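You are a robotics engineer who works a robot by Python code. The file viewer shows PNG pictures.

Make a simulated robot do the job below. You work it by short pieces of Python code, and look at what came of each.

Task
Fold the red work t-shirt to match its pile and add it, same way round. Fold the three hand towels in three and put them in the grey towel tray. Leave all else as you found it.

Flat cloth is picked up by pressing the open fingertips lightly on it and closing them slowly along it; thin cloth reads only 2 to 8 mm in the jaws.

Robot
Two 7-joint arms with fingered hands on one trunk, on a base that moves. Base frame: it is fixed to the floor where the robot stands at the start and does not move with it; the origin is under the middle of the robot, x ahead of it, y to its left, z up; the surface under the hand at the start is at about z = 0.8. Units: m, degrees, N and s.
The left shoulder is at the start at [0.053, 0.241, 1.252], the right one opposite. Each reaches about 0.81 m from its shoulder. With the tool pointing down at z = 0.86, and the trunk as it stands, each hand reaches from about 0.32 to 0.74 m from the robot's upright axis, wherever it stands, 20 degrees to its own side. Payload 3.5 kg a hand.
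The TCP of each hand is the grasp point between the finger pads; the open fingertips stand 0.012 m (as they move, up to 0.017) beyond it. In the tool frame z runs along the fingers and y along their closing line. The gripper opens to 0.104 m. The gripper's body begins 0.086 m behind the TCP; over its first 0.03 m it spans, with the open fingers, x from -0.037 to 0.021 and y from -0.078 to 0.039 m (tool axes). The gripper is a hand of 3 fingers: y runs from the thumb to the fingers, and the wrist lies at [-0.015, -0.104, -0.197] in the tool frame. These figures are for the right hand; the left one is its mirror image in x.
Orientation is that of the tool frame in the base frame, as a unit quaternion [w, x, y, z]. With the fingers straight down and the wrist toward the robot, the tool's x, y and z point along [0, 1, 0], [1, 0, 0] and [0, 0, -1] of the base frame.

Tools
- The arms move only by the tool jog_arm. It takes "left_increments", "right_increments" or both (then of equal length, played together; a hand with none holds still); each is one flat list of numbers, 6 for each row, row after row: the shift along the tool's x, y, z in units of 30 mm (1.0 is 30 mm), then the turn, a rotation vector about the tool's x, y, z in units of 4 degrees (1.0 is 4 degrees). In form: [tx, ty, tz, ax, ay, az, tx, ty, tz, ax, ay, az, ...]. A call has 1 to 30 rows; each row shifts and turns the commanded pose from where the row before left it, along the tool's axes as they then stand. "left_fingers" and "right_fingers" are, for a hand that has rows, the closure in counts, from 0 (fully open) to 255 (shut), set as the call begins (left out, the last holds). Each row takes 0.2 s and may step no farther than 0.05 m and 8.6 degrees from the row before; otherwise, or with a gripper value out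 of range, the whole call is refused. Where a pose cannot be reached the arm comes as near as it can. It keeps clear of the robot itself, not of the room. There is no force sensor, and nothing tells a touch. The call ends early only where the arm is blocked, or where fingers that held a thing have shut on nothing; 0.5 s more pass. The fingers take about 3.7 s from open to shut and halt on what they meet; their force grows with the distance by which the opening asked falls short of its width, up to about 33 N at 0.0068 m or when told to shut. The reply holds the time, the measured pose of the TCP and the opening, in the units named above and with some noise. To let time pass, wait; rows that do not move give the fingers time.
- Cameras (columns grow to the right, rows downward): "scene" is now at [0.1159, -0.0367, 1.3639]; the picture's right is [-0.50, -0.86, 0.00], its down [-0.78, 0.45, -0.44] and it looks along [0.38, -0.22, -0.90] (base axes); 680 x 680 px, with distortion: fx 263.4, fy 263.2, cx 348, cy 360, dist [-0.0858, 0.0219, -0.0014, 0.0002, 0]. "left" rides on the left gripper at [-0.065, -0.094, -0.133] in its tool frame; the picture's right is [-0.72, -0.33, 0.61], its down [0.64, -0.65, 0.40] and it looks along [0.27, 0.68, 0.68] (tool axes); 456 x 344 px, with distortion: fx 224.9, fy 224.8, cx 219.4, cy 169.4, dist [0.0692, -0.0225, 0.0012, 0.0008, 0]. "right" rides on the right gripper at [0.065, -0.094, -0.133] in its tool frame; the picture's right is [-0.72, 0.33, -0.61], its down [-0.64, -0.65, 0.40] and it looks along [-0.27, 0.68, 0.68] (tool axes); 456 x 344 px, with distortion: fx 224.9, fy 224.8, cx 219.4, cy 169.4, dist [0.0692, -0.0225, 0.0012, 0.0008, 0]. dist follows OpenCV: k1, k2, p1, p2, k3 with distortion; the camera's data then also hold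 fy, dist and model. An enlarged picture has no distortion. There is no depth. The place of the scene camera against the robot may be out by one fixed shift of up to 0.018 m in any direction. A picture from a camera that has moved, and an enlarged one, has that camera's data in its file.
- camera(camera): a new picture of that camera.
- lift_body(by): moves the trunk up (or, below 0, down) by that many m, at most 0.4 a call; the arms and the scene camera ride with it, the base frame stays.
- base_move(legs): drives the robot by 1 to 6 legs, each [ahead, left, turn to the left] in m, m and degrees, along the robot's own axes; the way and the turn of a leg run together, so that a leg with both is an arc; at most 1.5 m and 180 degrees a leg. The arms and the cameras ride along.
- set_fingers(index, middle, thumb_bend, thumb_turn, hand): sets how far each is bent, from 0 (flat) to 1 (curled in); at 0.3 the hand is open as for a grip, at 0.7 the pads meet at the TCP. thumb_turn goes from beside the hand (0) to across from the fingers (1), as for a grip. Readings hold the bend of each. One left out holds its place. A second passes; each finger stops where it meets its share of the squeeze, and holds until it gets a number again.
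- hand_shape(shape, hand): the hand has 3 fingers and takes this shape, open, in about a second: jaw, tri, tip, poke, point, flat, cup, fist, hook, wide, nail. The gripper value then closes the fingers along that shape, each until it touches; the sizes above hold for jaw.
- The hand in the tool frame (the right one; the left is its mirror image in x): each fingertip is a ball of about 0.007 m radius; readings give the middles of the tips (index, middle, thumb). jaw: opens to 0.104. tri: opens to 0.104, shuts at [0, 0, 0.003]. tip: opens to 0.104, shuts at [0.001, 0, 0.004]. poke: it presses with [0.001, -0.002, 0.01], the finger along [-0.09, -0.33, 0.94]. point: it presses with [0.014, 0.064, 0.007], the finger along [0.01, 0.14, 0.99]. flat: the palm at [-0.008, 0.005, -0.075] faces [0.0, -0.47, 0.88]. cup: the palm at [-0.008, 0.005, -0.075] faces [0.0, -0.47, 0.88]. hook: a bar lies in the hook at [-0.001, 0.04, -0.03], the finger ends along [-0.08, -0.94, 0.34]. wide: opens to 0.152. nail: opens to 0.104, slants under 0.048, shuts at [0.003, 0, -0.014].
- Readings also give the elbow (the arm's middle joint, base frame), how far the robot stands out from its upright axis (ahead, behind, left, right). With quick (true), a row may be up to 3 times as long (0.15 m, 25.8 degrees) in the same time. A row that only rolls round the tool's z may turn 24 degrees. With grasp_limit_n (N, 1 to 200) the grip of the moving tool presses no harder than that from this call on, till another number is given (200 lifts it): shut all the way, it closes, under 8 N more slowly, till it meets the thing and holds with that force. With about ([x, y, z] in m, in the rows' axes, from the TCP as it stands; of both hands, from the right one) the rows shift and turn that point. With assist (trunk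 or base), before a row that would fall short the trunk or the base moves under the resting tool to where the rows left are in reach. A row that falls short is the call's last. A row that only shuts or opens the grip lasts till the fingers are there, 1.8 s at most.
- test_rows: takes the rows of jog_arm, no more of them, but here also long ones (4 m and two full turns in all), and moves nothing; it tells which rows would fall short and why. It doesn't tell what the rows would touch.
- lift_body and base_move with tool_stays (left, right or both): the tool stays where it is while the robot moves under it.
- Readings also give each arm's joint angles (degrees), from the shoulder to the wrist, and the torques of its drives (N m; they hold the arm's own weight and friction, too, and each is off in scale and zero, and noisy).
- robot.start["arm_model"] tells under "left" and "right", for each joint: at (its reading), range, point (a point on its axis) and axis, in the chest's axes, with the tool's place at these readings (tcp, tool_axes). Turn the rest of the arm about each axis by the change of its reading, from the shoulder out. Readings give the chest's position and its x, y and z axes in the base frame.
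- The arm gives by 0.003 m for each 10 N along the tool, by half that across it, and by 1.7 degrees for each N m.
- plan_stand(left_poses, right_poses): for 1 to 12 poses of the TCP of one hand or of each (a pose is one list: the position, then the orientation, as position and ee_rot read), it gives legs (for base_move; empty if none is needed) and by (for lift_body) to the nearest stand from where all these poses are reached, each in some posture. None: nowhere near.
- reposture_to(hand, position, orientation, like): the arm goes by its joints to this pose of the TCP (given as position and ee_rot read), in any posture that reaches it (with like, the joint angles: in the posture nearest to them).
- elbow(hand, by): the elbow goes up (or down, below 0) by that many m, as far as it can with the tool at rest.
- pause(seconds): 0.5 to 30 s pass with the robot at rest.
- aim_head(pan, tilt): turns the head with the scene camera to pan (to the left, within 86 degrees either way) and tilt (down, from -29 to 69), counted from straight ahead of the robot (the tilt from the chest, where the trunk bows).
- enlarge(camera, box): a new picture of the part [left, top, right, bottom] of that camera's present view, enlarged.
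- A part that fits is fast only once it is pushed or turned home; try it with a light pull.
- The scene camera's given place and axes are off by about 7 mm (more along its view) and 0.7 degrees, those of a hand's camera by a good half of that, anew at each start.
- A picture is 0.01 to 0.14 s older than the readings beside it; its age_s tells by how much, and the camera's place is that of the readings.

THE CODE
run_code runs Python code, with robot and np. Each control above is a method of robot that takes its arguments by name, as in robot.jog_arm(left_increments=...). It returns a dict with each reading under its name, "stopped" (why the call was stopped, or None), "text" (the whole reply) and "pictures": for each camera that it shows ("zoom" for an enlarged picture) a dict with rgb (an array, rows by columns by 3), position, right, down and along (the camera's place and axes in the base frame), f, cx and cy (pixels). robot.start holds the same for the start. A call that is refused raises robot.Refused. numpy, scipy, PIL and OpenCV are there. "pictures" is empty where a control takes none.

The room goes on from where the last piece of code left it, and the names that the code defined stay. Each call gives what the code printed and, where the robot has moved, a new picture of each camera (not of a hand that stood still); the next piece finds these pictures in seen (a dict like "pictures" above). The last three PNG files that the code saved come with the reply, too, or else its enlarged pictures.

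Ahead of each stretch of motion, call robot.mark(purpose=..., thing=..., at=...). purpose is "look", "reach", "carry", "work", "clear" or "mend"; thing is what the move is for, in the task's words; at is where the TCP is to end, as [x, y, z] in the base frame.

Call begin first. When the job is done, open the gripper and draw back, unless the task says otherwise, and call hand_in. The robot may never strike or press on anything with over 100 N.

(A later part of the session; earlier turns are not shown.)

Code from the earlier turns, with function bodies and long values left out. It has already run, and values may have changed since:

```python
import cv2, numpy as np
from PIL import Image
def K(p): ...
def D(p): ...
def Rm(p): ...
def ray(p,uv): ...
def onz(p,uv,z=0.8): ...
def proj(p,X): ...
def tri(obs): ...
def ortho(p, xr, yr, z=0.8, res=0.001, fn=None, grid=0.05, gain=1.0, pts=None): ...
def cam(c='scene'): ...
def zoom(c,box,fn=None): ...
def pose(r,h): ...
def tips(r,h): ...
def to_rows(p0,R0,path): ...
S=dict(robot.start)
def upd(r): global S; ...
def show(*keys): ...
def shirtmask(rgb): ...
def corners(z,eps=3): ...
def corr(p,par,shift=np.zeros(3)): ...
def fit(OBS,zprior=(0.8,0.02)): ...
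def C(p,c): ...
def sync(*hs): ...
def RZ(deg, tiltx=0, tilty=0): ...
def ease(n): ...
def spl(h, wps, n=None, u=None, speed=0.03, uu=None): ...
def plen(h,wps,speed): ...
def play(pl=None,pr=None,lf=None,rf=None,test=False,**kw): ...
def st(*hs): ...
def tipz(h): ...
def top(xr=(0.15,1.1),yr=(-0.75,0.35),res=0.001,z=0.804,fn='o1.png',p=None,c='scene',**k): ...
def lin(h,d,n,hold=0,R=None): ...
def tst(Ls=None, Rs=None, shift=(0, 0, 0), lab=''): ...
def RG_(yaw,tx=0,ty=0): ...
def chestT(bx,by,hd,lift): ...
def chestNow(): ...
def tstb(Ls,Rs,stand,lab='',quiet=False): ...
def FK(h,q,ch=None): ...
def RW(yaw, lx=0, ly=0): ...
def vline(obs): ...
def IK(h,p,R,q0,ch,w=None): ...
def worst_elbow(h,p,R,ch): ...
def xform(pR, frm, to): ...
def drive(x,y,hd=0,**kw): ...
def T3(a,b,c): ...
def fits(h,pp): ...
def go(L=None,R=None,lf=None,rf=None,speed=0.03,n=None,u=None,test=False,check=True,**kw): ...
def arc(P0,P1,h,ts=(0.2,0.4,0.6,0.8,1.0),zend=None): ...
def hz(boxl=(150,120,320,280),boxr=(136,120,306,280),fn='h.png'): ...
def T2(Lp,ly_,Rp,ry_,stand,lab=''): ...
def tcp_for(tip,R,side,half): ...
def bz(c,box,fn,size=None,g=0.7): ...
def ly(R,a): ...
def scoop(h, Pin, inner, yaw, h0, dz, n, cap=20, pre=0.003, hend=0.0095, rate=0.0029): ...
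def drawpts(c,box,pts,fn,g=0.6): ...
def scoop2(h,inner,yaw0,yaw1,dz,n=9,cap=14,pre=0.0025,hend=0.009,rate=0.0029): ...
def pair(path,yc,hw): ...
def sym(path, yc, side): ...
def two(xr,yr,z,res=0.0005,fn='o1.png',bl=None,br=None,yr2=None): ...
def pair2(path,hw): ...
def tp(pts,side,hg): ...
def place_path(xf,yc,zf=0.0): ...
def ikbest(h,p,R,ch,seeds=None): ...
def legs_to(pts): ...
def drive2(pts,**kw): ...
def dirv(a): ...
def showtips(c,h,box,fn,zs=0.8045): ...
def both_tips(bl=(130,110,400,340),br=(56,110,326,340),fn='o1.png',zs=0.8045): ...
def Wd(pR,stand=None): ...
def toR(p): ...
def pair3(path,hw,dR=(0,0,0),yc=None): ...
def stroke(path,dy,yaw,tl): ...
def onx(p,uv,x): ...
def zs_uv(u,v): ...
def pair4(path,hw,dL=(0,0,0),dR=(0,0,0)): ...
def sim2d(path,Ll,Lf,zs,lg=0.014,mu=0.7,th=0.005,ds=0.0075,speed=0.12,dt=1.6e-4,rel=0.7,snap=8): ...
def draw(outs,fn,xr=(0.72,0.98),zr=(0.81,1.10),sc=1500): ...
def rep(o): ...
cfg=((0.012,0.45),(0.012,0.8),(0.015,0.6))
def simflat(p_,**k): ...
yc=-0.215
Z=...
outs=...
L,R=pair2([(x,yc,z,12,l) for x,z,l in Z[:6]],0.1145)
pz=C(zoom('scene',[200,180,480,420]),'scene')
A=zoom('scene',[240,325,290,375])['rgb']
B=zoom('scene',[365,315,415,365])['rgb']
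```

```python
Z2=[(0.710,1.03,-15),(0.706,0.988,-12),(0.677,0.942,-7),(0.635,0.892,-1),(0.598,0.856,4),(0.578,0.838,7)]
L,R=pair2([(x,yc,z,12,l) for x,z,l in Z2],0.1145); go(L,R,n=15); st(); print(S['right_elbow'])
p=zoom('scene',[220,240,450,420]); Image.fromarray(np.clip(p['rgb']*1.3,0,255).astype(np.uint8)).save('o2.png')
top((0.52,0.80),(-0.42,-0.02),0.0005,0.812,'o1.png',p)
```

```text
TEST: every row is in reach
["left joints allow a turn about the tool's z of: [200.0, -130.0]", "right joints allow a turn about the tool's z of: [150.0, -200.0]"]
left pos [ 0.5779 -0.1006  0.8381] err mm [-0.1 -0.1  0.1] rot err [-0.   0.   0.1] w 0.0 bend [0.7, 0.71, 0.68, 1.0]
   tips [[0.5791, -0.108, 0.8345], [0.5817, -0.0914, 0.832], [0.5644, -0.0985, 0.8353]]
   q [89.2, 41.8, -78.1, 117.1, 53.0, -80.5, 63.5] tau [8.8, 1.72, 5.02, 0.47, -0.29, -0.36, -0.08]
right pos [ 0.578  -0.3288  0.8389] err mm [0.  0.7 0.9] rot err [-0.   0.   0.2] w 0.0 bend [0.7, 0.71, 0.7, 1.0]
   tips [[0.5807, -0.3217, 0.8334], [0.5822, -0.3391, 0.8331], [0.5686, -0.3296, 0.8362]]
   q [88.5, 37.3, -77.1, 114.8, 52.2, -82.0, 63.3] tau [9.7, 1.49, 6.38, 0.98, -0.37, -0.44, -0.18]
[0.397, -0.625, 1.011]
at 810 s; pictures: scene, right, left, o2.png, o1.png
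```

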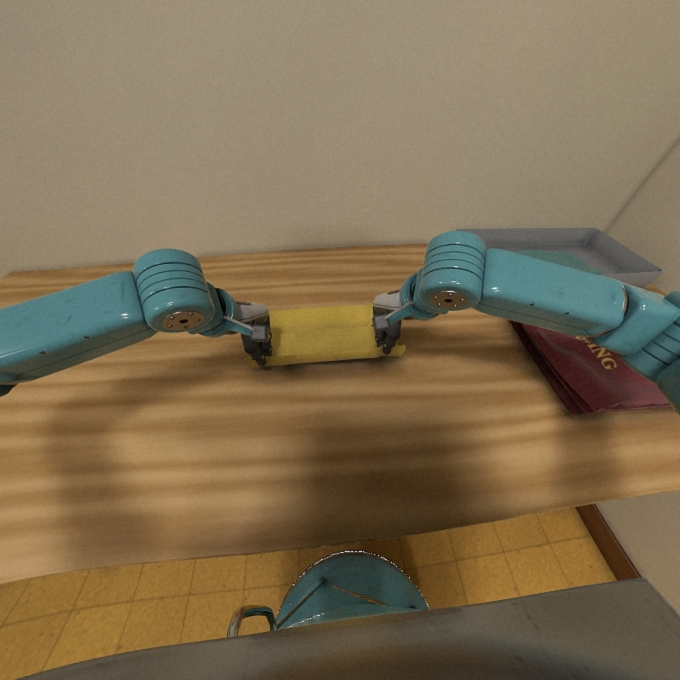

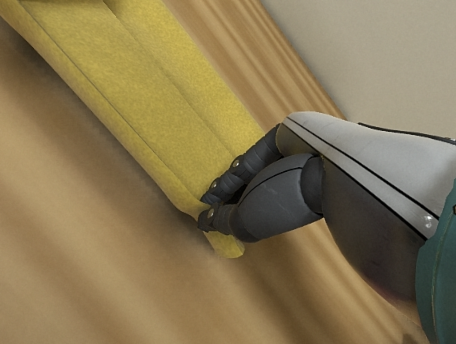

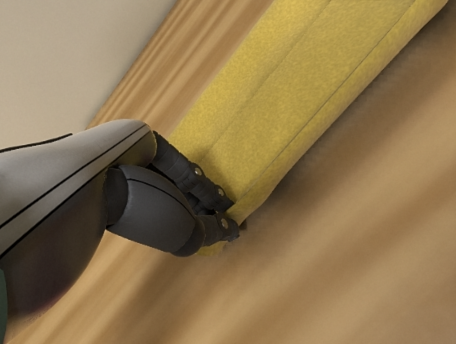

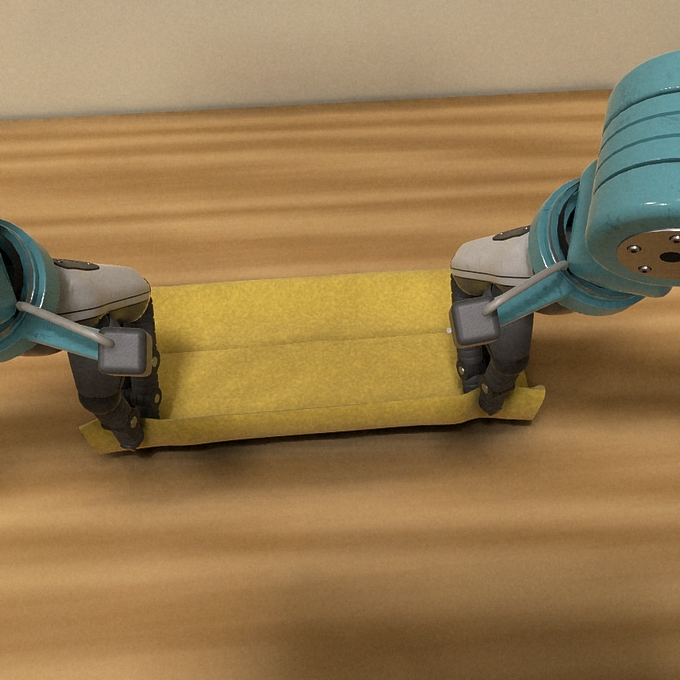

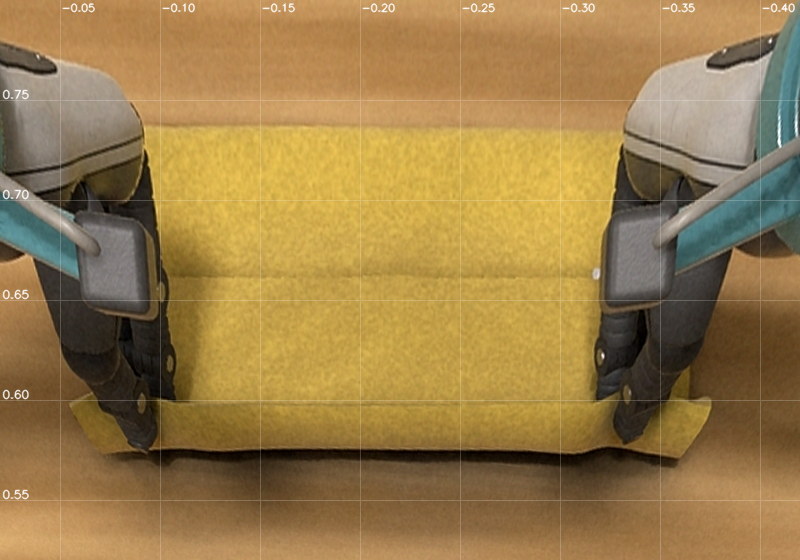

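```python
play(lin('left',(0,0,0.004),3,hold=2),lin('right',(0,0,0.004),3,hold=2),lf=165,rf=165)
hg=0.031
L=[((0.585,-0.1005,0.862),RG_(-12,7))]+tp([(0.63,-0.099,0.868,-12,8),(0.688,-0.099,0.852,-12,9),(0.696,-0.099,0.834,-12,9)],'t',hg)
R=[((0.585,-0.3295,0.862),RG_(12,7))]+tp([(0.63,-0.331,0.868,12,8),(0.688,-0.331,0.852,12,9),(0.696,-0.331,0.834,12,9)],'t',hg)
robot.mark(purpose='mend',thing='yellow hand towel',at=[0.706,-0.215,0.815])
go(L,R,lf=140,rf=140,n=11); st()
two((0.62,0.80),(-0.22,-0.02),0.812,0.0004,'o1.png',yr2=(-0.42,-0.22))
p=zoom('scene',[220,240,450,420]); top((0.52,0.80),(-0.42,-0.02),0.0005,0.812,'o2.png',p)
```

```text
["left joints allow a turn about the tool's z of: [200.0, -130.0]", "right joints allow a turn about the tool's z of: [150.0, -190.0]"]
TEST: every row is in reach
["left joints allow a turn about the tool's z of: [60.0, -70.0]", "right joints allow a turn about the tool's z of: [70.0, -50.0]"]
left pos [ 0.7262 -0.1055  0.8327] err mm [-0.3 -0.  -0.7] rot err [-0.1  0.3  0.3] w 0.0454 bend [0.52, 0.52, 0.54, 1.0]
   tips [[0.754, -0.1179, 0.8243], [0.7567, -0.1014, 0.8247], [0.6961, -0.0991, 0.8333]]
   q [93.2, 23.2, -76.8, 71.1, 59.8, -70.8, 37.0] tau [11.13, -0.35, 5.3, 1.87, -0.1, 0.35, 0.14]
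right pos [ 0.7262 -0.325   0.8332] err mm [-0.3 -0.5 -0.2] rot err [ 0.2 -0.   0. ] w 0.0466 bend [0.52, 0.52, 0.51, 1.0]
   tips [[0.7538, -0.3134, 0.8248], [0.7577, -0.3292, 0.8252], [0.6952, -0.3324, 0.8343]]
   q [93.0, 18.7, -75.6, 67.3, 59.1, -71.1, 35.7] tau [12.74, 0.45, 6.07, 1.9, -0.19, 0.37, 0.07]
at 814 s; pictures: scene, right, left, o1.png, o2.png
```

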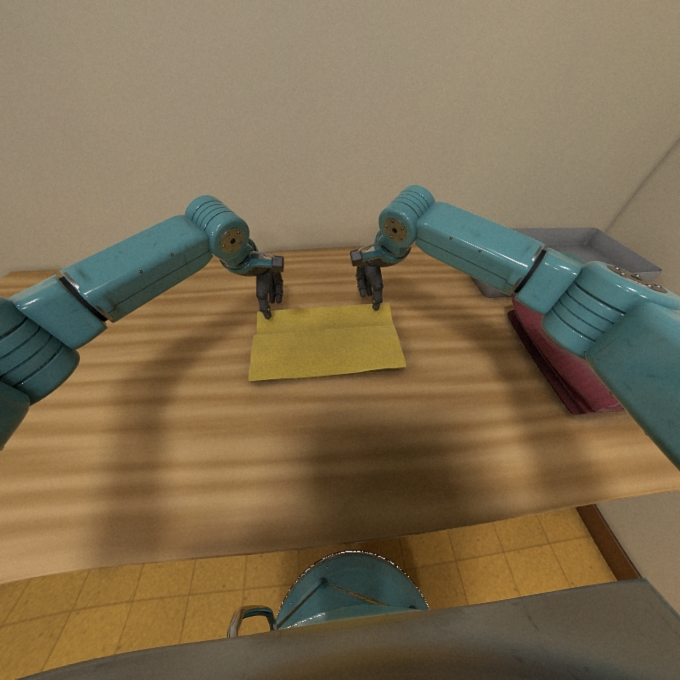

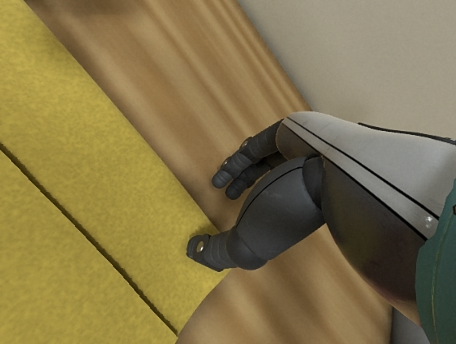

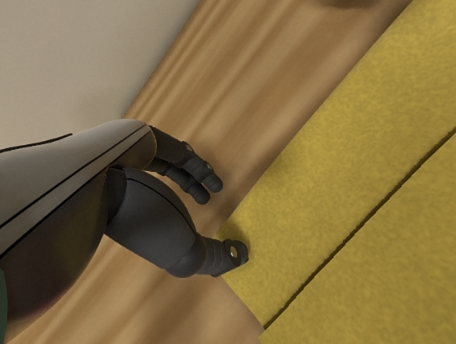

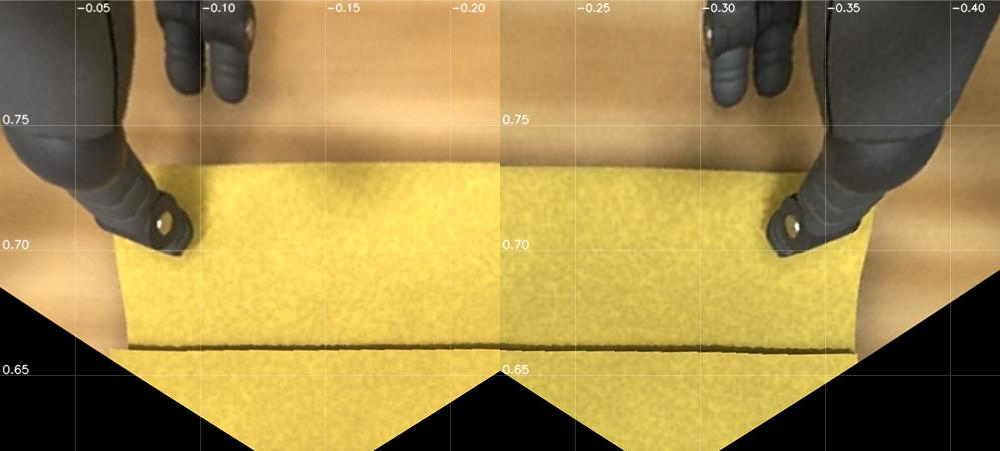

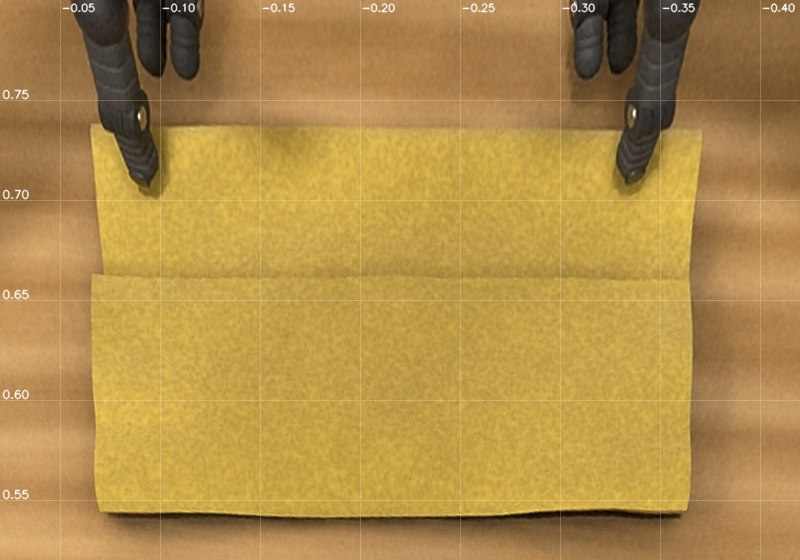

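```python
L=tp([(0.693,-0.100,0.824,-12,9.5),(0.693,-0.100,0.8152,-12,9.8)],'t',hg)
R=tp([(0.691,-0.330,0.824,12,9.5),(0.691,-0.330,0.8152,12,9.8)],'t',hg)
go(L,R,n=3); st()
pl=scoop2('left','t',-12,-12,0.0085,n=12,cap=18,pre=0.0035,hend=0.0105); pr=scoop2('right','t',12,12,0.0085,n=12,cap=18,pre=0.0035,hend=0.0105)
print(np.round([w[0] for w in pl],4)[[0,5,-1]])
play(pl,pr,lf=255,rf=255); st()
a=cam('left'); b=cam('right'); Image.fromarray(np.hstack([a['rgb'],b['rgb']])).resize((1824,688)).save('o3.png')
p=zoom('scene',[220,240,450,420]); Image.fromarray(np.clip(p['rgb']*1.3,0,255).astype(np.uint8)).save('o2.png')
```

```text
TEST: every row is in reach
["left joints allow a turn about the tool's z of: [60.0, -70.0]", "right joints allow a turn about the tool's z of: [70.0, -50.0]"]
left pos [ 0.7238 -0.1067  0.8165] err mm [ 0.3 -0.2  2.3] rot err [-0.3  0.1  0.1] w 0.0455 bend [0.53, 0.52, 0.52, 1.0]
   tips [[0.7505, -0.1175, 0.8083], [0.7542, -0.1025, 0.8082], [0.6922, -0.1001, 0.8177]]
   q [91.7, 22.8, -77.0, 70.5, 59.1, -69.8, 37.1] tau [8.93, -1.33, 3.73, 1.96, 0.45, 0.08, 0.09]
right pos [ 0.7218 -0.3234  0.8166] err mm [0.3 0.1 2.4] rot err [-0.2  0.1 -0.1] w 0.0464 bend [0.52, 0.52, 0.51, 1.0]
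   tips [[0.7494, -0.3117, 0.808], [0.7532, -0.3275, 0.8084], [0.6908, -0.3309, 0.8179]]
   q [92.3, 18.9, -77.7, 67.6, 59.4, -69.3, 36.9] tau [11.26, 0.25, 4.56, 2.01, 0.12, 0.19, -0.01]
[[ 0.7197 -0.106   0.8141]
 [ 0.7058 -0.103   0.8137]
 [ 0.7031 -0.1024  0.8146]]
["left joints allow a turn about the tool's z of: [50.0, -70.0]", "right joints allow a turn about the tool's z of: [60.0, -50.0]"]
left pos [ 0.7028 -0.1038  0.8149] err mm [-0.3 -1.4  0.3] rot err [ 0.2 -0.3  0.1] w 0.0 bend [0.69, 0.71, 0.69, 1.0]
   tips [[0.7041, -0.1114, 0.8093], [0.7072, -0.0926, 0.8107], [0.6916, -0.1013, 0.8146]]
   q [93.3, 20.9, -77.8, 66.4, 66.1, -75.9, 34.0] tau [10.34, 0.54, 4.36, 0.91, -0.34, -0.03, -0.06]
right pos [ 0.7014 -0.3287  0.8153] err mm [-0.3 -0.1  0.6] rot err [-0.1 -0.1  0.2] w 0.0 bend [0.7, 0.71, 0.68, 1.0]
   tips [[0.7007, -0.3226, 0.8105], [0.7041, -0.3393, 0.8113], [0.6888, -0.3298, 0.8151]]
   q [93.2, 17.0, -77.2, 63.7, 64.8, -76.2, 33.4] tau [12.6, 1.12, 5.07, 1.35, -0.32, -0.1, -0.2]
at 819 s; pictures: scene, right, left, o3.png, o2.png
```

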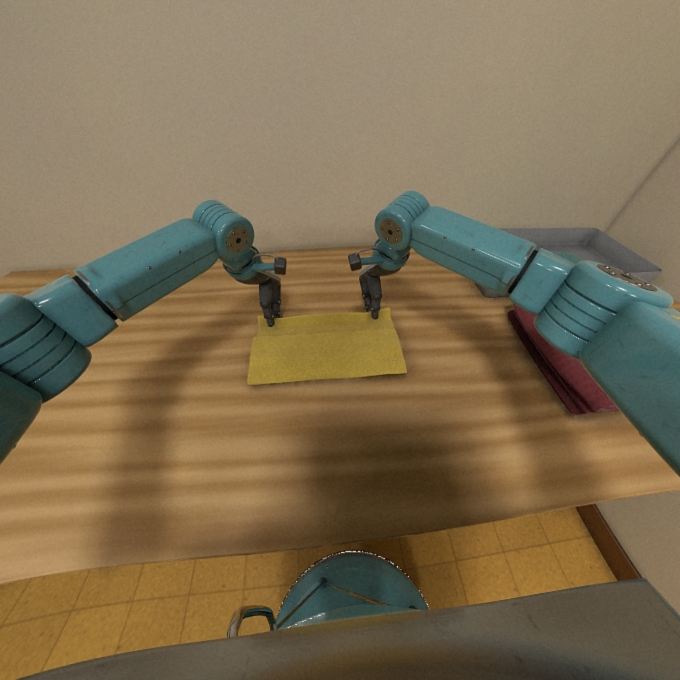

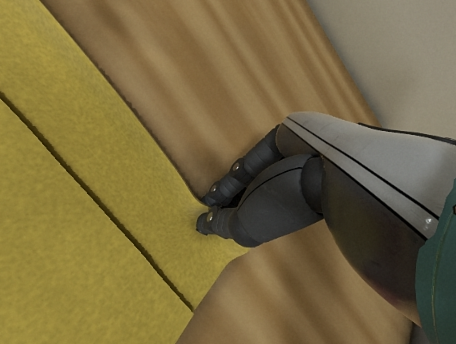

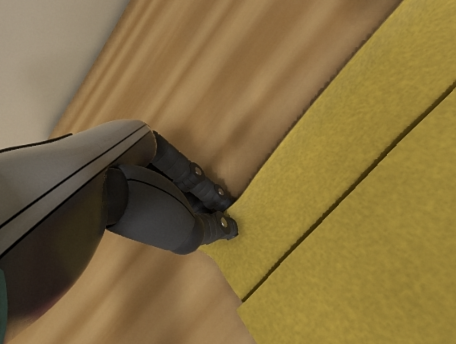

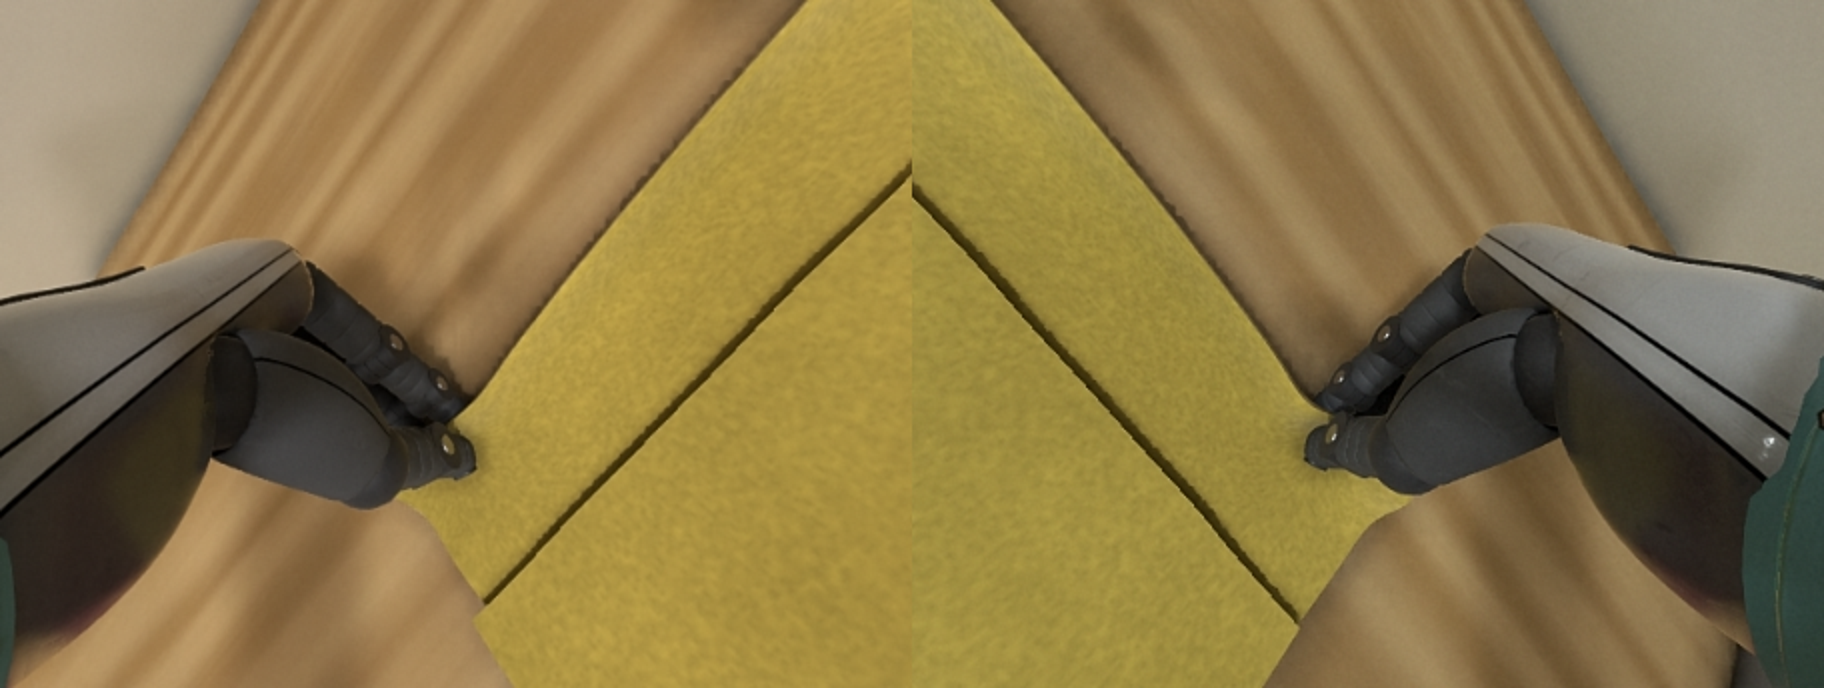

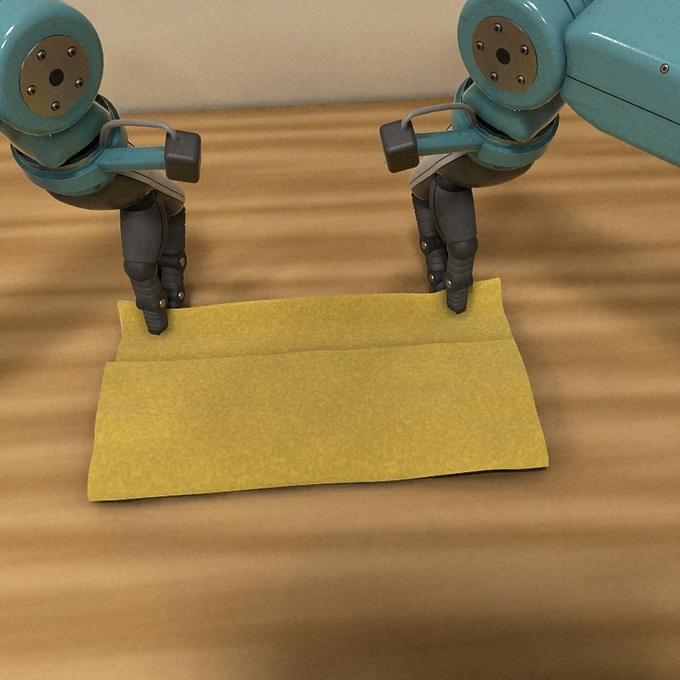

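```python
robot.mark(purpose='carry',thing='yellow hand towel',at=[0.80,-0.812,1.20])
L,R=pair2([(0.70,yc,0.84,12,12),(0.675,yc,0.91,12,3),(0.65,yc,1.0,12,-6),(0.665,yc,1.09,12,-14),(0.725,yc,1.165,12,-22),(0.80,yc,1.20,12,-28)],0.1145)
go(L,R,n=19); st()
pz=C(zoom('scene',[180,20,480,320]),'scene'); Image.fromarray(np.clip(pz['rgb']*1.3,0,255).astype(np.uint8)).resize((1360,1360),Image.LANCZOS).save('o2.png')
```

```text
TEST: every row is in reach
["left joints allow a turn about the tool's z of: [40.0, -60.0]", "right joints allow a turn about the tool's z of: [60.0, -40.0]"]
left pos [ 0.7998 -0.1018  1.1987] err mm [-0.2 -1.3 -1.3] rot err [ 0.2  0.  -0.1] w 0.0 bend [0.68, 0.71, 0.69, 1.0]
   tips [[0.8045, -0.1097, 1.1961], [0.8063, -0.0908, 1.1984], [0.7922, -0.1003, 1.1908]]
   q [120.9, 18.5, -65.6, 61.3, 52.1, -68.3, 28.5] tau [10.92, 1.49, 4.22, 0.51, -0.83, 0.35, 0.01]
right pos [ 0.7996 -0.3288  1.1998] err mm [-0.4  0.7 -0.2] rot err [0.4 0.2 0.2] w 0.0 bend [0.7, 0.71, 0.69, 1.0]
   tips [[0.8028, -0.3208, 1.197], [0.8059, -0.3393, 1.1975], [0.7911, -0.3302, 1.1917]]
   q [121.9, 14.2, -66.4, 56.9, 53.1, -66.8, 27.9] tau [12.64, 2.33, 4.75, 0.61, -0.79, 0.43, -0.08]
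at 823 s; pictures: scene, right, left, o2.png
```

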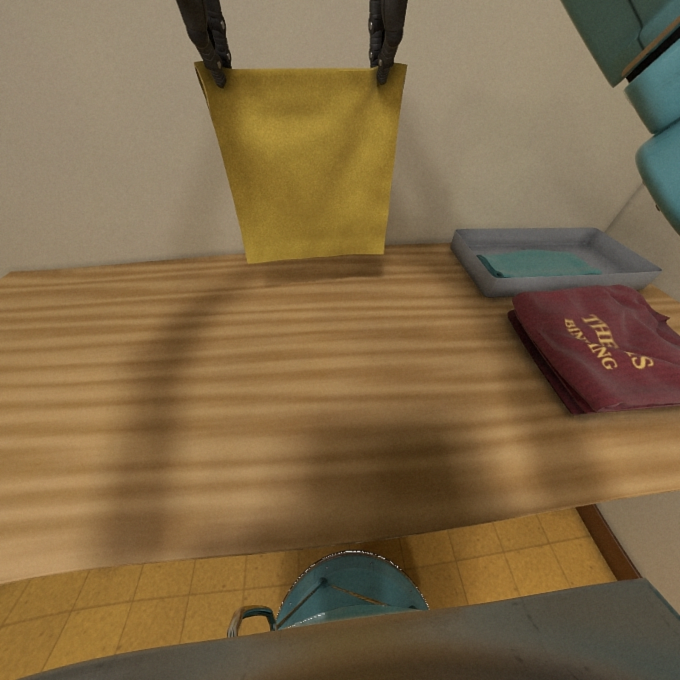

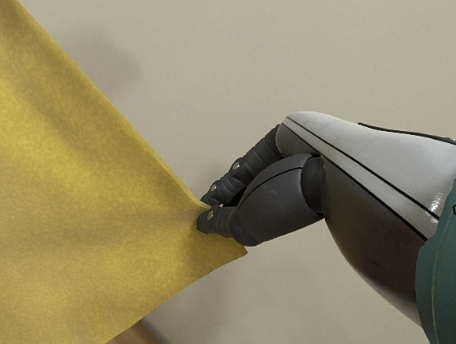

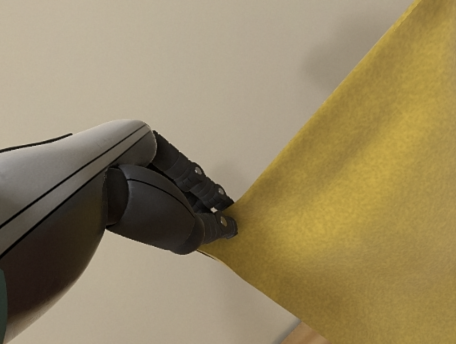

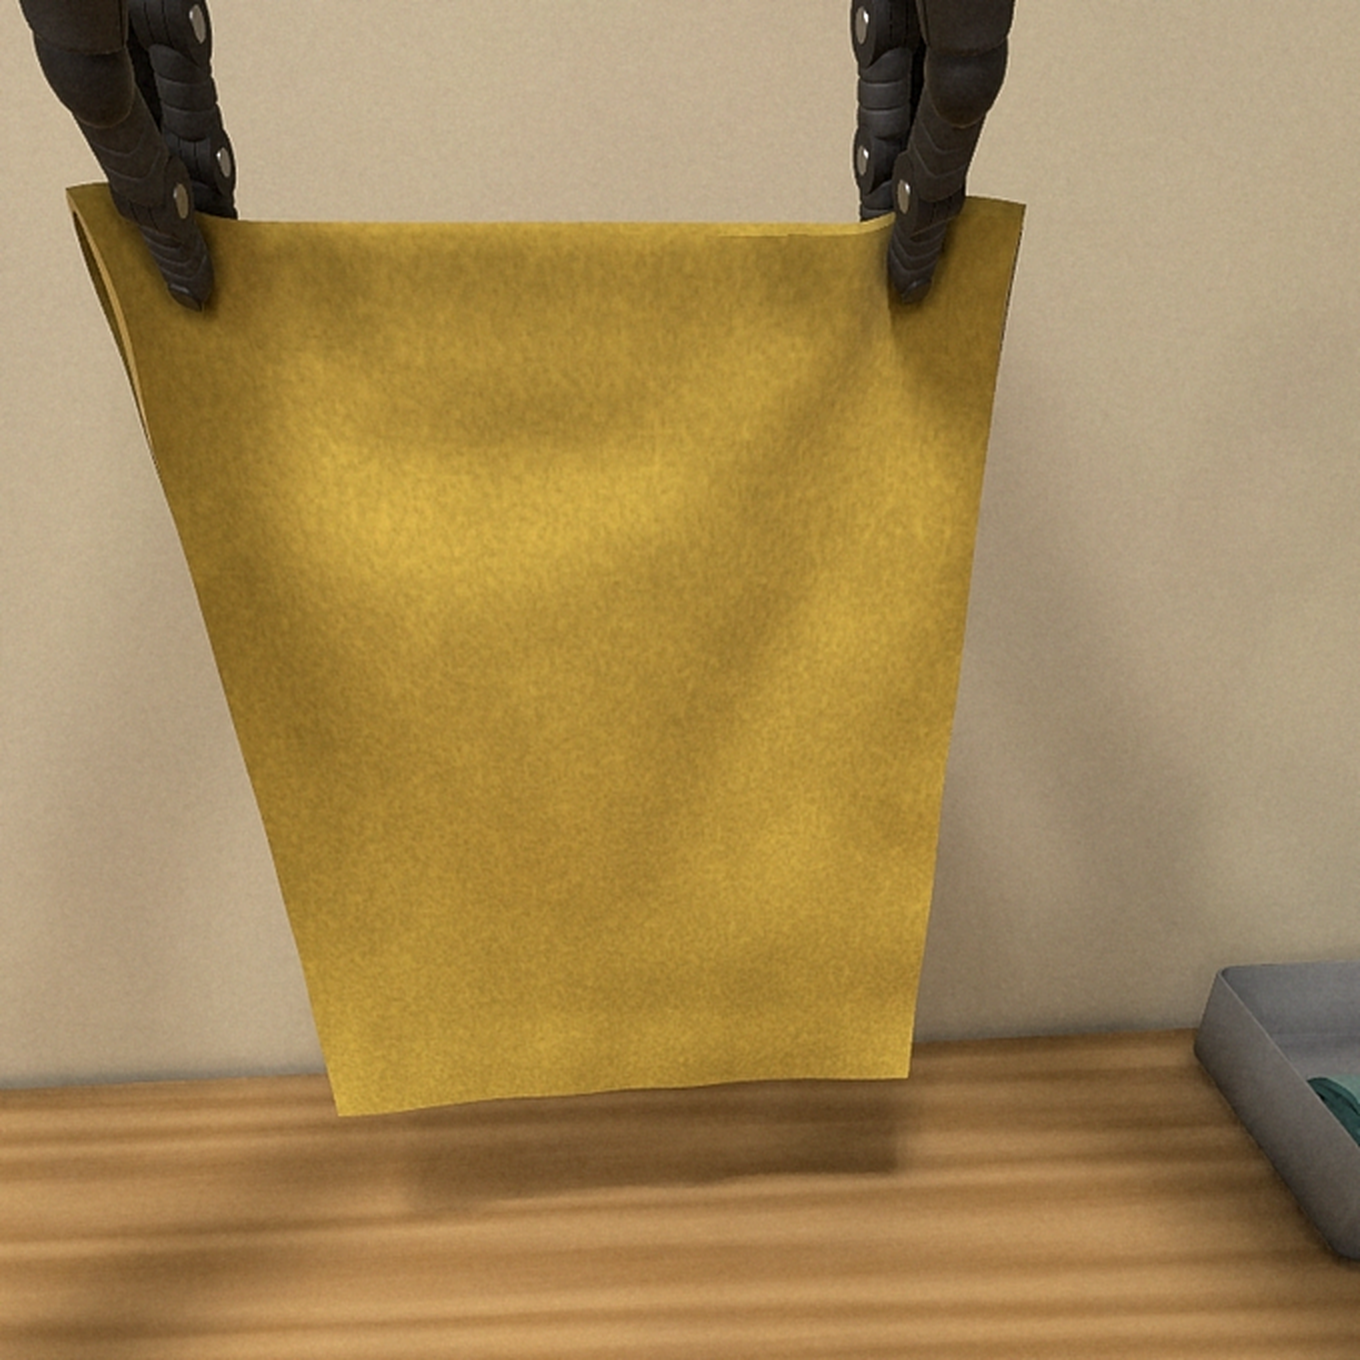

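```python
for lab,uv in (('BL',(170,557)),('BR',(454,538)),('BM',(310,544)),('TL',(34,93)),('TR',(512,102))):
    print(lab,[np.round(onx(pz,uv,x),3) for x in (0.78,0.79,0.80)])
print(S['stands out'],S['right_elbow'],S['left_elbow'],S['robot x, y, heading'])
pz2=C(zoom('scene',[180,20,480,320]),'scene'); Image.fromarray(np.clip(pz2['rgb']*1.3,0,255).astype(np.uint8)).save('o2.png')
```

```text
BL [array([ 0.78 , -0.067,  0.91 ]), array([ 0.79 , -0.064,  0.904]), array([ 0.8  , -0.061,  0.899])]
BR [array([ 0.78 , -0.355,  0.913]), array([ 0.79 , -0.358,  0.908]), array([ 0.8  , -0.361,  0.902])]
BM [array([ 0.78 , -0.207,  0.916]), array([ 0.79 , -0.207,  0.91 ]), array([ 0.8  , -0.207,  0.904])]
TL [array([ 0.78 , -0.075,  1.203]), array([ 0.79 , -0.072,  1.203]), array([ 0.8  , -0.07 ,  1.203])]
TR [array([ 0.78, -0.36,  1.2 ]), array([ 0.79 , -0.363,  1.2  ]), array([ 0.8  , -0.366,  1.2  ])]
[0.78, 0.24, 0.39, 0.37] [0.432, -0.514, 1.175] [0.438, 0.087, 1.169] [0.0437, -0.2215, -0.7]
at 825 s; pictures: o2.png
```

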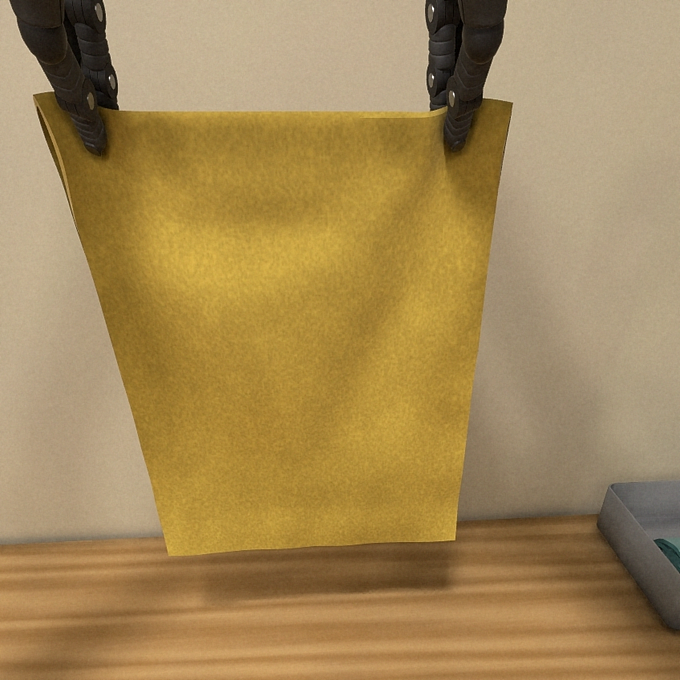

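```python
drive2([(0.045,-0.775,0)]); print(S['stopped']); st(); print(S['stands out'],S['right_elbow'])
pz=C(zoom('scene',[225,190,475,330]),'scene'); Image.fromarray(np.clip(pz['rgb']*1.4,0,255).astype(np.uint8)).save('o1.png')
```

```text
stand [0.0455, -0.7635, -0.7]
None
left pos [ 0.7975 -0.6415  1.1986] err mm [0. 0. 0.] rot err [0. 0. 0.] w 0.0 bend [0.68, 0.71, 0.69, 1.0]
   tips [[0.8022, -0.6494, 1.196], [0.8039, -0.6305, 1.1983], [0.7899, -0.64, 1.1906]]
   q [120.9, 18.5, -65.6, 61.2, 52.1, -68.2, 28.4] tau [10.94, 1.3, 4.28, 0.23, -0.73, 0.32, -0.05]
right pos [ 0.7974 -0.8688  1.1989] err mm [0. 0. 0.] rot err [0. 0. 0.] w 0.0 bend [0.7, 0.71, 0.69, 1.0]
   tips [[0.8006, -0.8608, 1.1961], [0.8037, -0.8793, 1.1966], [0.789, -0.8703, 1.1907]]
   q [121.7, 14.6, -66.5, 57.7, 52.6, -66.7, 28.4] tau [13.08, 1.91, 4.62, 0.41, -0.77, 0.25, -0.17]
[0.78, 0.24, 0.39, 0.37] [0.43, -1.057, 1.174]
at 829 s; pictures: scene, right, left, o1.png
```

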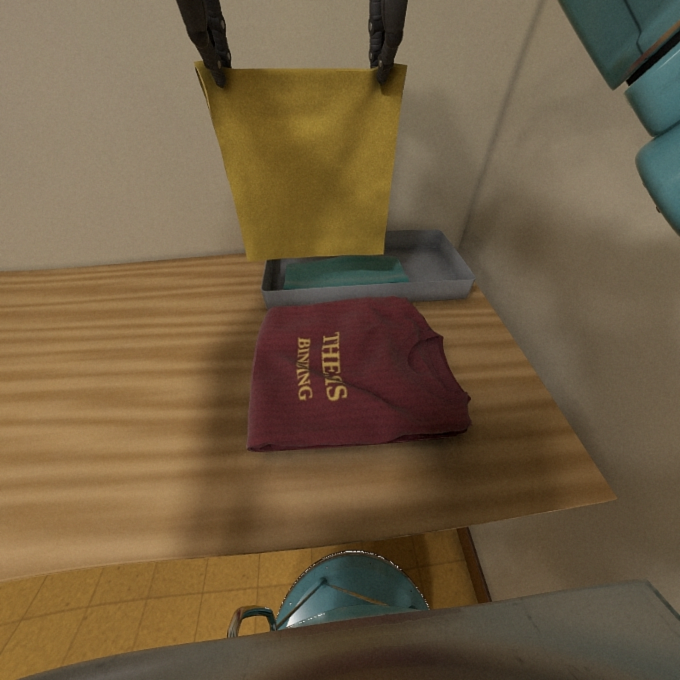

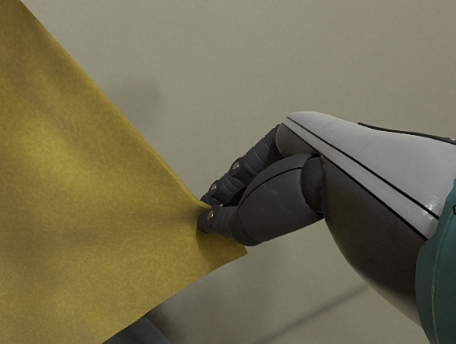

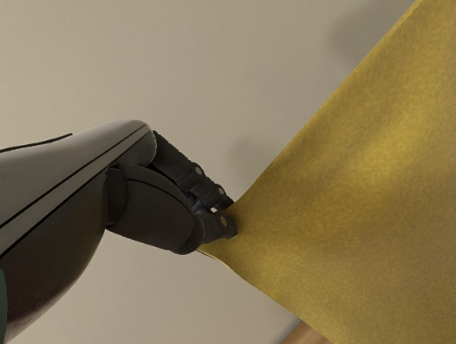

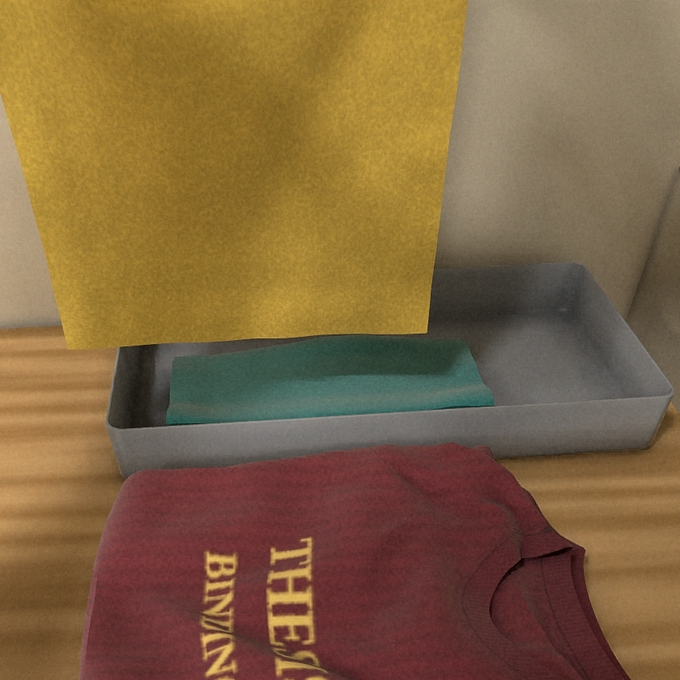

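```python
for lab,uv in (('hemL',(67,349)),('hemR',(427,333))): print(lab,[np.round(onx(pz,uv,x),3) for x in (0.78,0.79,0.80)])
for lab,uv in (('gL',(167,411)),('gR',(494,394))): print(lab,onz(pz,uv,0.838).round(3))
ch=chestNow(); yc=-0.819
F1=[(0.788,1.168,-22),(0.778,1.148,-18),(0.794,1.138,-21),(0.818,1.129,-27),(0.844,1.114,-33),(0.866,1.093,-39),(0.883,1.067,-43)]
F2=[(0.897,1.035,-47),(0.897,1.002,-46),(0.882,0.968,-39),(0.853,0.932,-26),(0.822,0.902,-13),(0.805,0.886,-6)]
L,R=pair2([(x,yc,z,12,l) for x,z,l in F1+F2],0.1145)
print([round(worst_elbow('right',w[0],w[1],ch)[0],3) for w in R]); go(L,R,test=True)
outs=[sim4([(0.784,1.147)]+[(x-0.002,z-0.002) for x,z,l in F1[2:]+F2],0.297,0.15,0.837,th=0.004,speed=0.09,snap=12,lg=lg,mu=mu) for lg,mu in cfg]
for o in outs: rep(o)
draw(outs,'o2.png',xr=(0.74,0.97),zr=(0.80,1.05),sc=1800)
```

```text
hemL [array([ 0.78 , -0.604,  0.911]), array([ 0.79 , -0.601,  0.905]), array([ 0.8  , -0.598,  0.9  ])]
hemR [array([ 0.78 , -0.897,  0.908]), array([ 0.79 , -0.899,  0.902]), array([ 0.8  , -0.902,  0.896])]
gL [[ 0.794 -0.669  0.838]]
gR [[ 0.79  -0.97   0.838]]
[np.float64(-1.111), np.float64(-1.114), np.float64(-1.115), np.float64(-1.115), np.float64(-1.113), np.float64(-1.111), np.float64(-1.106), np.float64(-1.099), np.float64(-1.098), np.float64(-1.105), np.float64(-1.11), np.float64(-1.107), np.float64(-1.103)]
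TEST: every row is in reach
tail 0.778 turns [(21, np.float64(0.924)), (39, np.float64(0.798))] end 0.933 top 0.855 N 61
tail 0.781 turns [(21, np.float64(0.924)), (39, np.float64(0.796))] end 0.934 top 0.854 N 61
tail 0.777 turns [(21, np.float64(0.925)), (39, np.float64(0.8))] end 0.935 top 0.857 N 61
at 830 s; pictures: scene, o2.png
```

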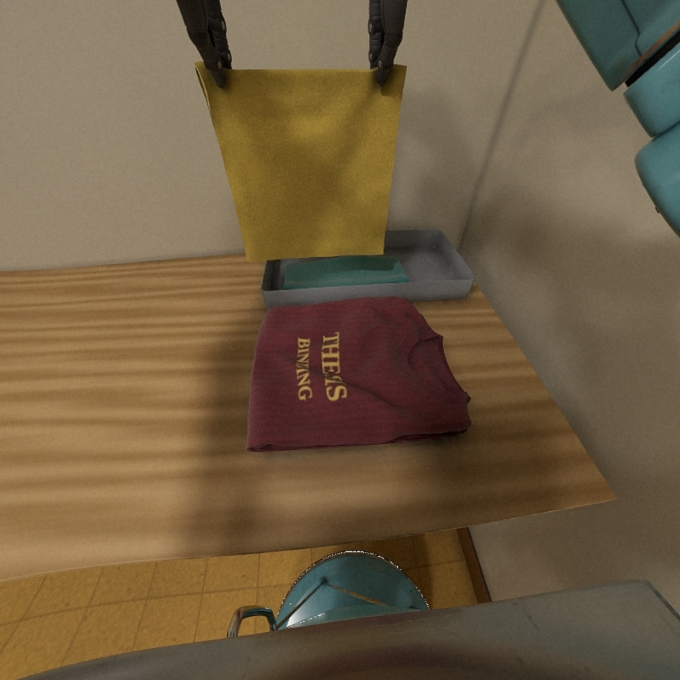

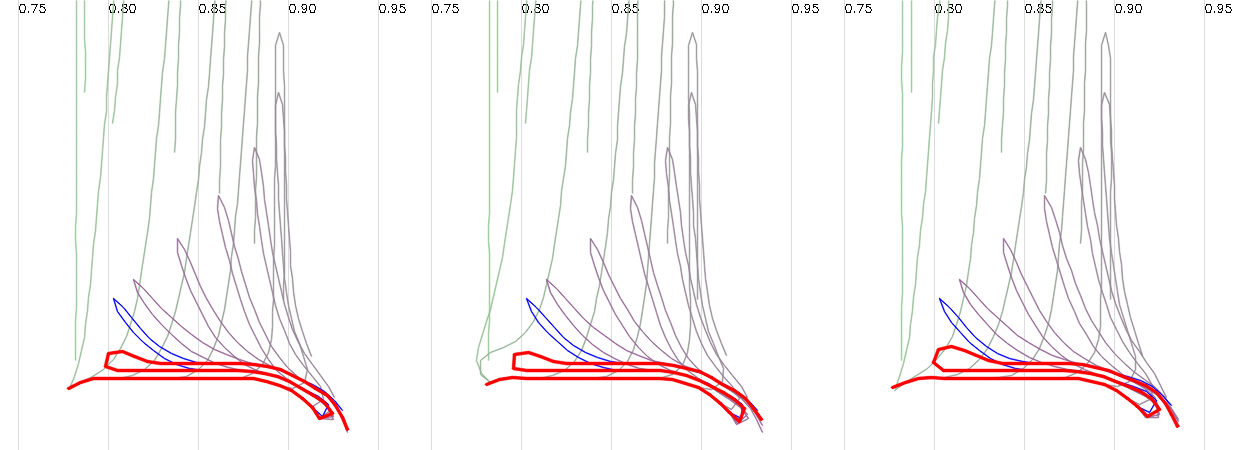

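```python
yc=-0.823
pts=[(0.794,-0.795,1.19,12,-26)]+[(x,yc,z,12,l) for x,z,l in F1]
L,R=pair2(pts,0.1145)
robot.mark(purpose='work',thing='yellow hand towel',at=[0.80,-0.823,0.885])
go(L,R,n=21); st(); print(S['stands out'],S['right_elbow'])
pz=C(zoom('scene',[240,130,470,330]),'scene'); Image.fromarray(np.clip(pz['rgb']*1.4,0,255).astype(np.uint8)).save('o1.png')
```

```text
TEST: every row is in reach
["left joints allow a turn about the tool's z of: [20.0, -50.0]", "right joints allow a turn about the tool's z of: [70.0, -10.0]"]
left pos [ 0.8824 -0.7108  1.0676] err mm [-0.6 -2.3  0.6] rot err [ 0.1 -0.1  0.3] w 0.0 bend [0.68, 0.71, 0.69, 1.0]
   tips [[0.8876, -0.7187, 1.0663], [0.8888, -0.6999, 1.069], [0.8771, -0.7092, 1.058]]
   q [104.6, 9.2, -73.8, 53.2, 20.3, -41.9, 50.2] tau [11.99, 2.03, 4.42, 0.61, -0.78, -0.08, 0.0]
right pos [ 0.8822 -0.9382  1.0671] err mm [-0.8 -0.7  0.1] rot err [ 0.1 -0.1  0.1] w 0.0 bend [0.69, 0.71, 0.69, 1.0]
   tips [[0.886, -0.9302, 1.0652], [0.8888, -0.9487, 1.0665], [0.8773, -0.939, 1.0578]]
   q [100.6, 23.4, -66.9, 60.8, 28.6, -36.9, 37.2] tau [13.4, 1.93, 5.92, 0.85, -0.65, 0.23, -0.18]
[0.86, 0.24, 0.34, 0.41] [0.435, -1.102, 1.065]
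at 834 s; pictures: scene, right, left, o1.png
```

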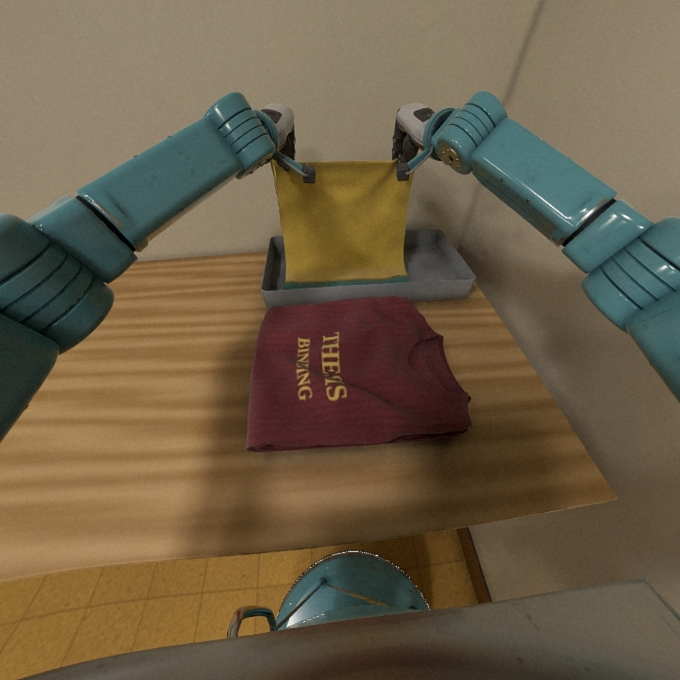

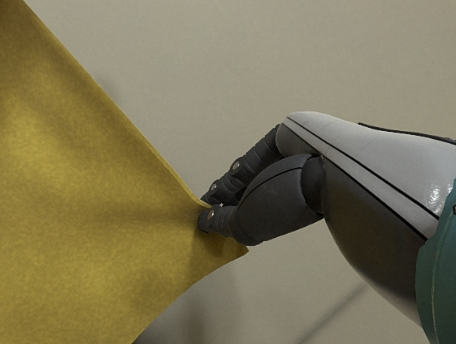

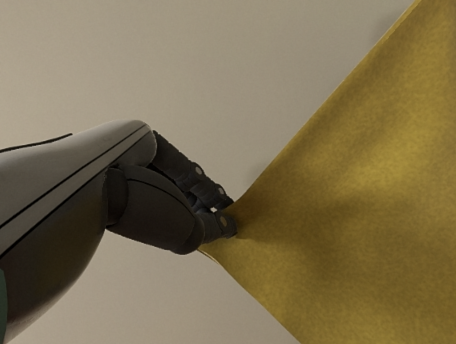

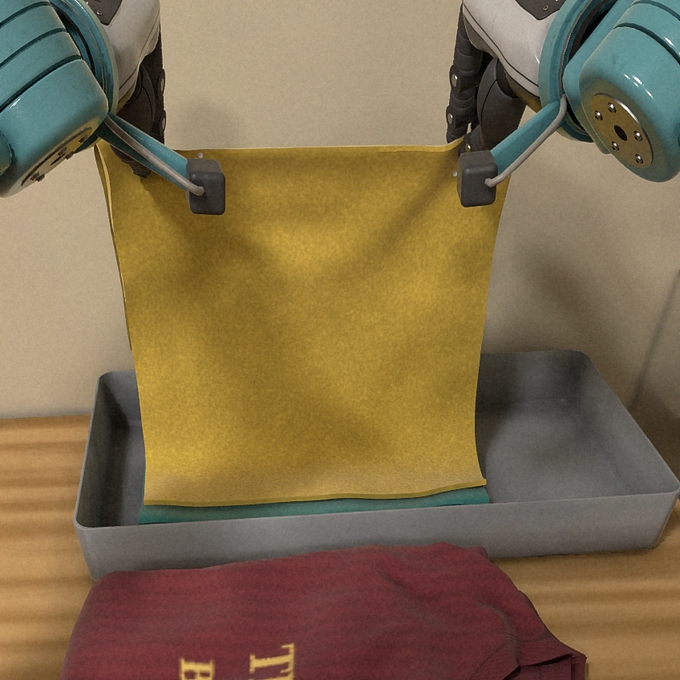

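```python
for z in (0.842,0.846): print(onz(pz,(144,502),z).round(3),onz(pz,(485,483),z).round(3))
F2=[(0.899,1.035,-48),(0.90,1.002,-47),(0.885,0.968,-40),(0.856,0.932,-27),(0.826,0.902,-15),(0.809,0.887,-8)]
L,R=pair2([(x,yc,z,12,l) for x,z,l in F2],0.1145)
go(L,R,n=15); st(); print(S['stands out'],S['right_elbow'])
pz=C(zoom('scene',[260,200,440,320]),'scene'); Image.fromarray(np.clip(pz['rgb']*1.5,0,255).astype(np.uint8)).save('o2.png')
two((0.74,0.97),(-1.0,-0.63),0.852,0.0005,'o1.png')
a=cam('left'); b=cam('right'); Image.fromarray(np.hstack([a['rgb'],b['rgb']])).resize((1824,688)).save('o3.png')
```

```text
[[ 0.798 -0.673  0.842]] [[ 0.795 -0.966  0.842]]
[[ 0.792 -0.674  0.846]] [[ 0.789 -0.964  0.846]]
TEST: every row is in reach
["left joints allow a turn about the tool's z of: [40.0, -50.0]", "right joints allow a turn about the tool's z of: [70.0, -40.0]"]
left pos [ 0.8085 -0.7104  0.8875] err mm [-0.5 -1.9  0.5] rot err [-0.   0.1 -0. ] w 0.0 bend [0.69, 0.71, 0.69, 1.0]
   tips [[0.812, -0.7183, 0.8835], [0.8145, -0.6994, 0.885], [0.7987, -0.7089, 0.8826]]
   q [96.8, 9.1, -75.0, 52.7, 48.3, -57.7, 36.6] tau [11.71, 0.93, 4.2, 0.65, -0.61, -0.05, -0.09]
right pos [ 0.8085 -0.9377  0.8876] err mm [-0.5 -0.2  0.6] rot err [0.1 0.3 0.1] w 0.0 bend [0.7, 0.71, 0.69, 1.0]
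   tips [[0.8105, -0.9297, 0.8839], [0.8136, -0.9482, 0.8833], [0.7976, -0.9395, 0.883]]
   q [94.3, 23.7, -70.9, 60.0, 54.9, -55.6, 25.3] tau [13.77, 2.09, 5.41, 0.71, -0.55, 0.06, -0.2]
[0.81, 0.24, 0.34, 0.41] [0.431, -1.103, 1.034]
at 839 s; pictures: scene, right, left, o2.png, o1.png, o3.png
```

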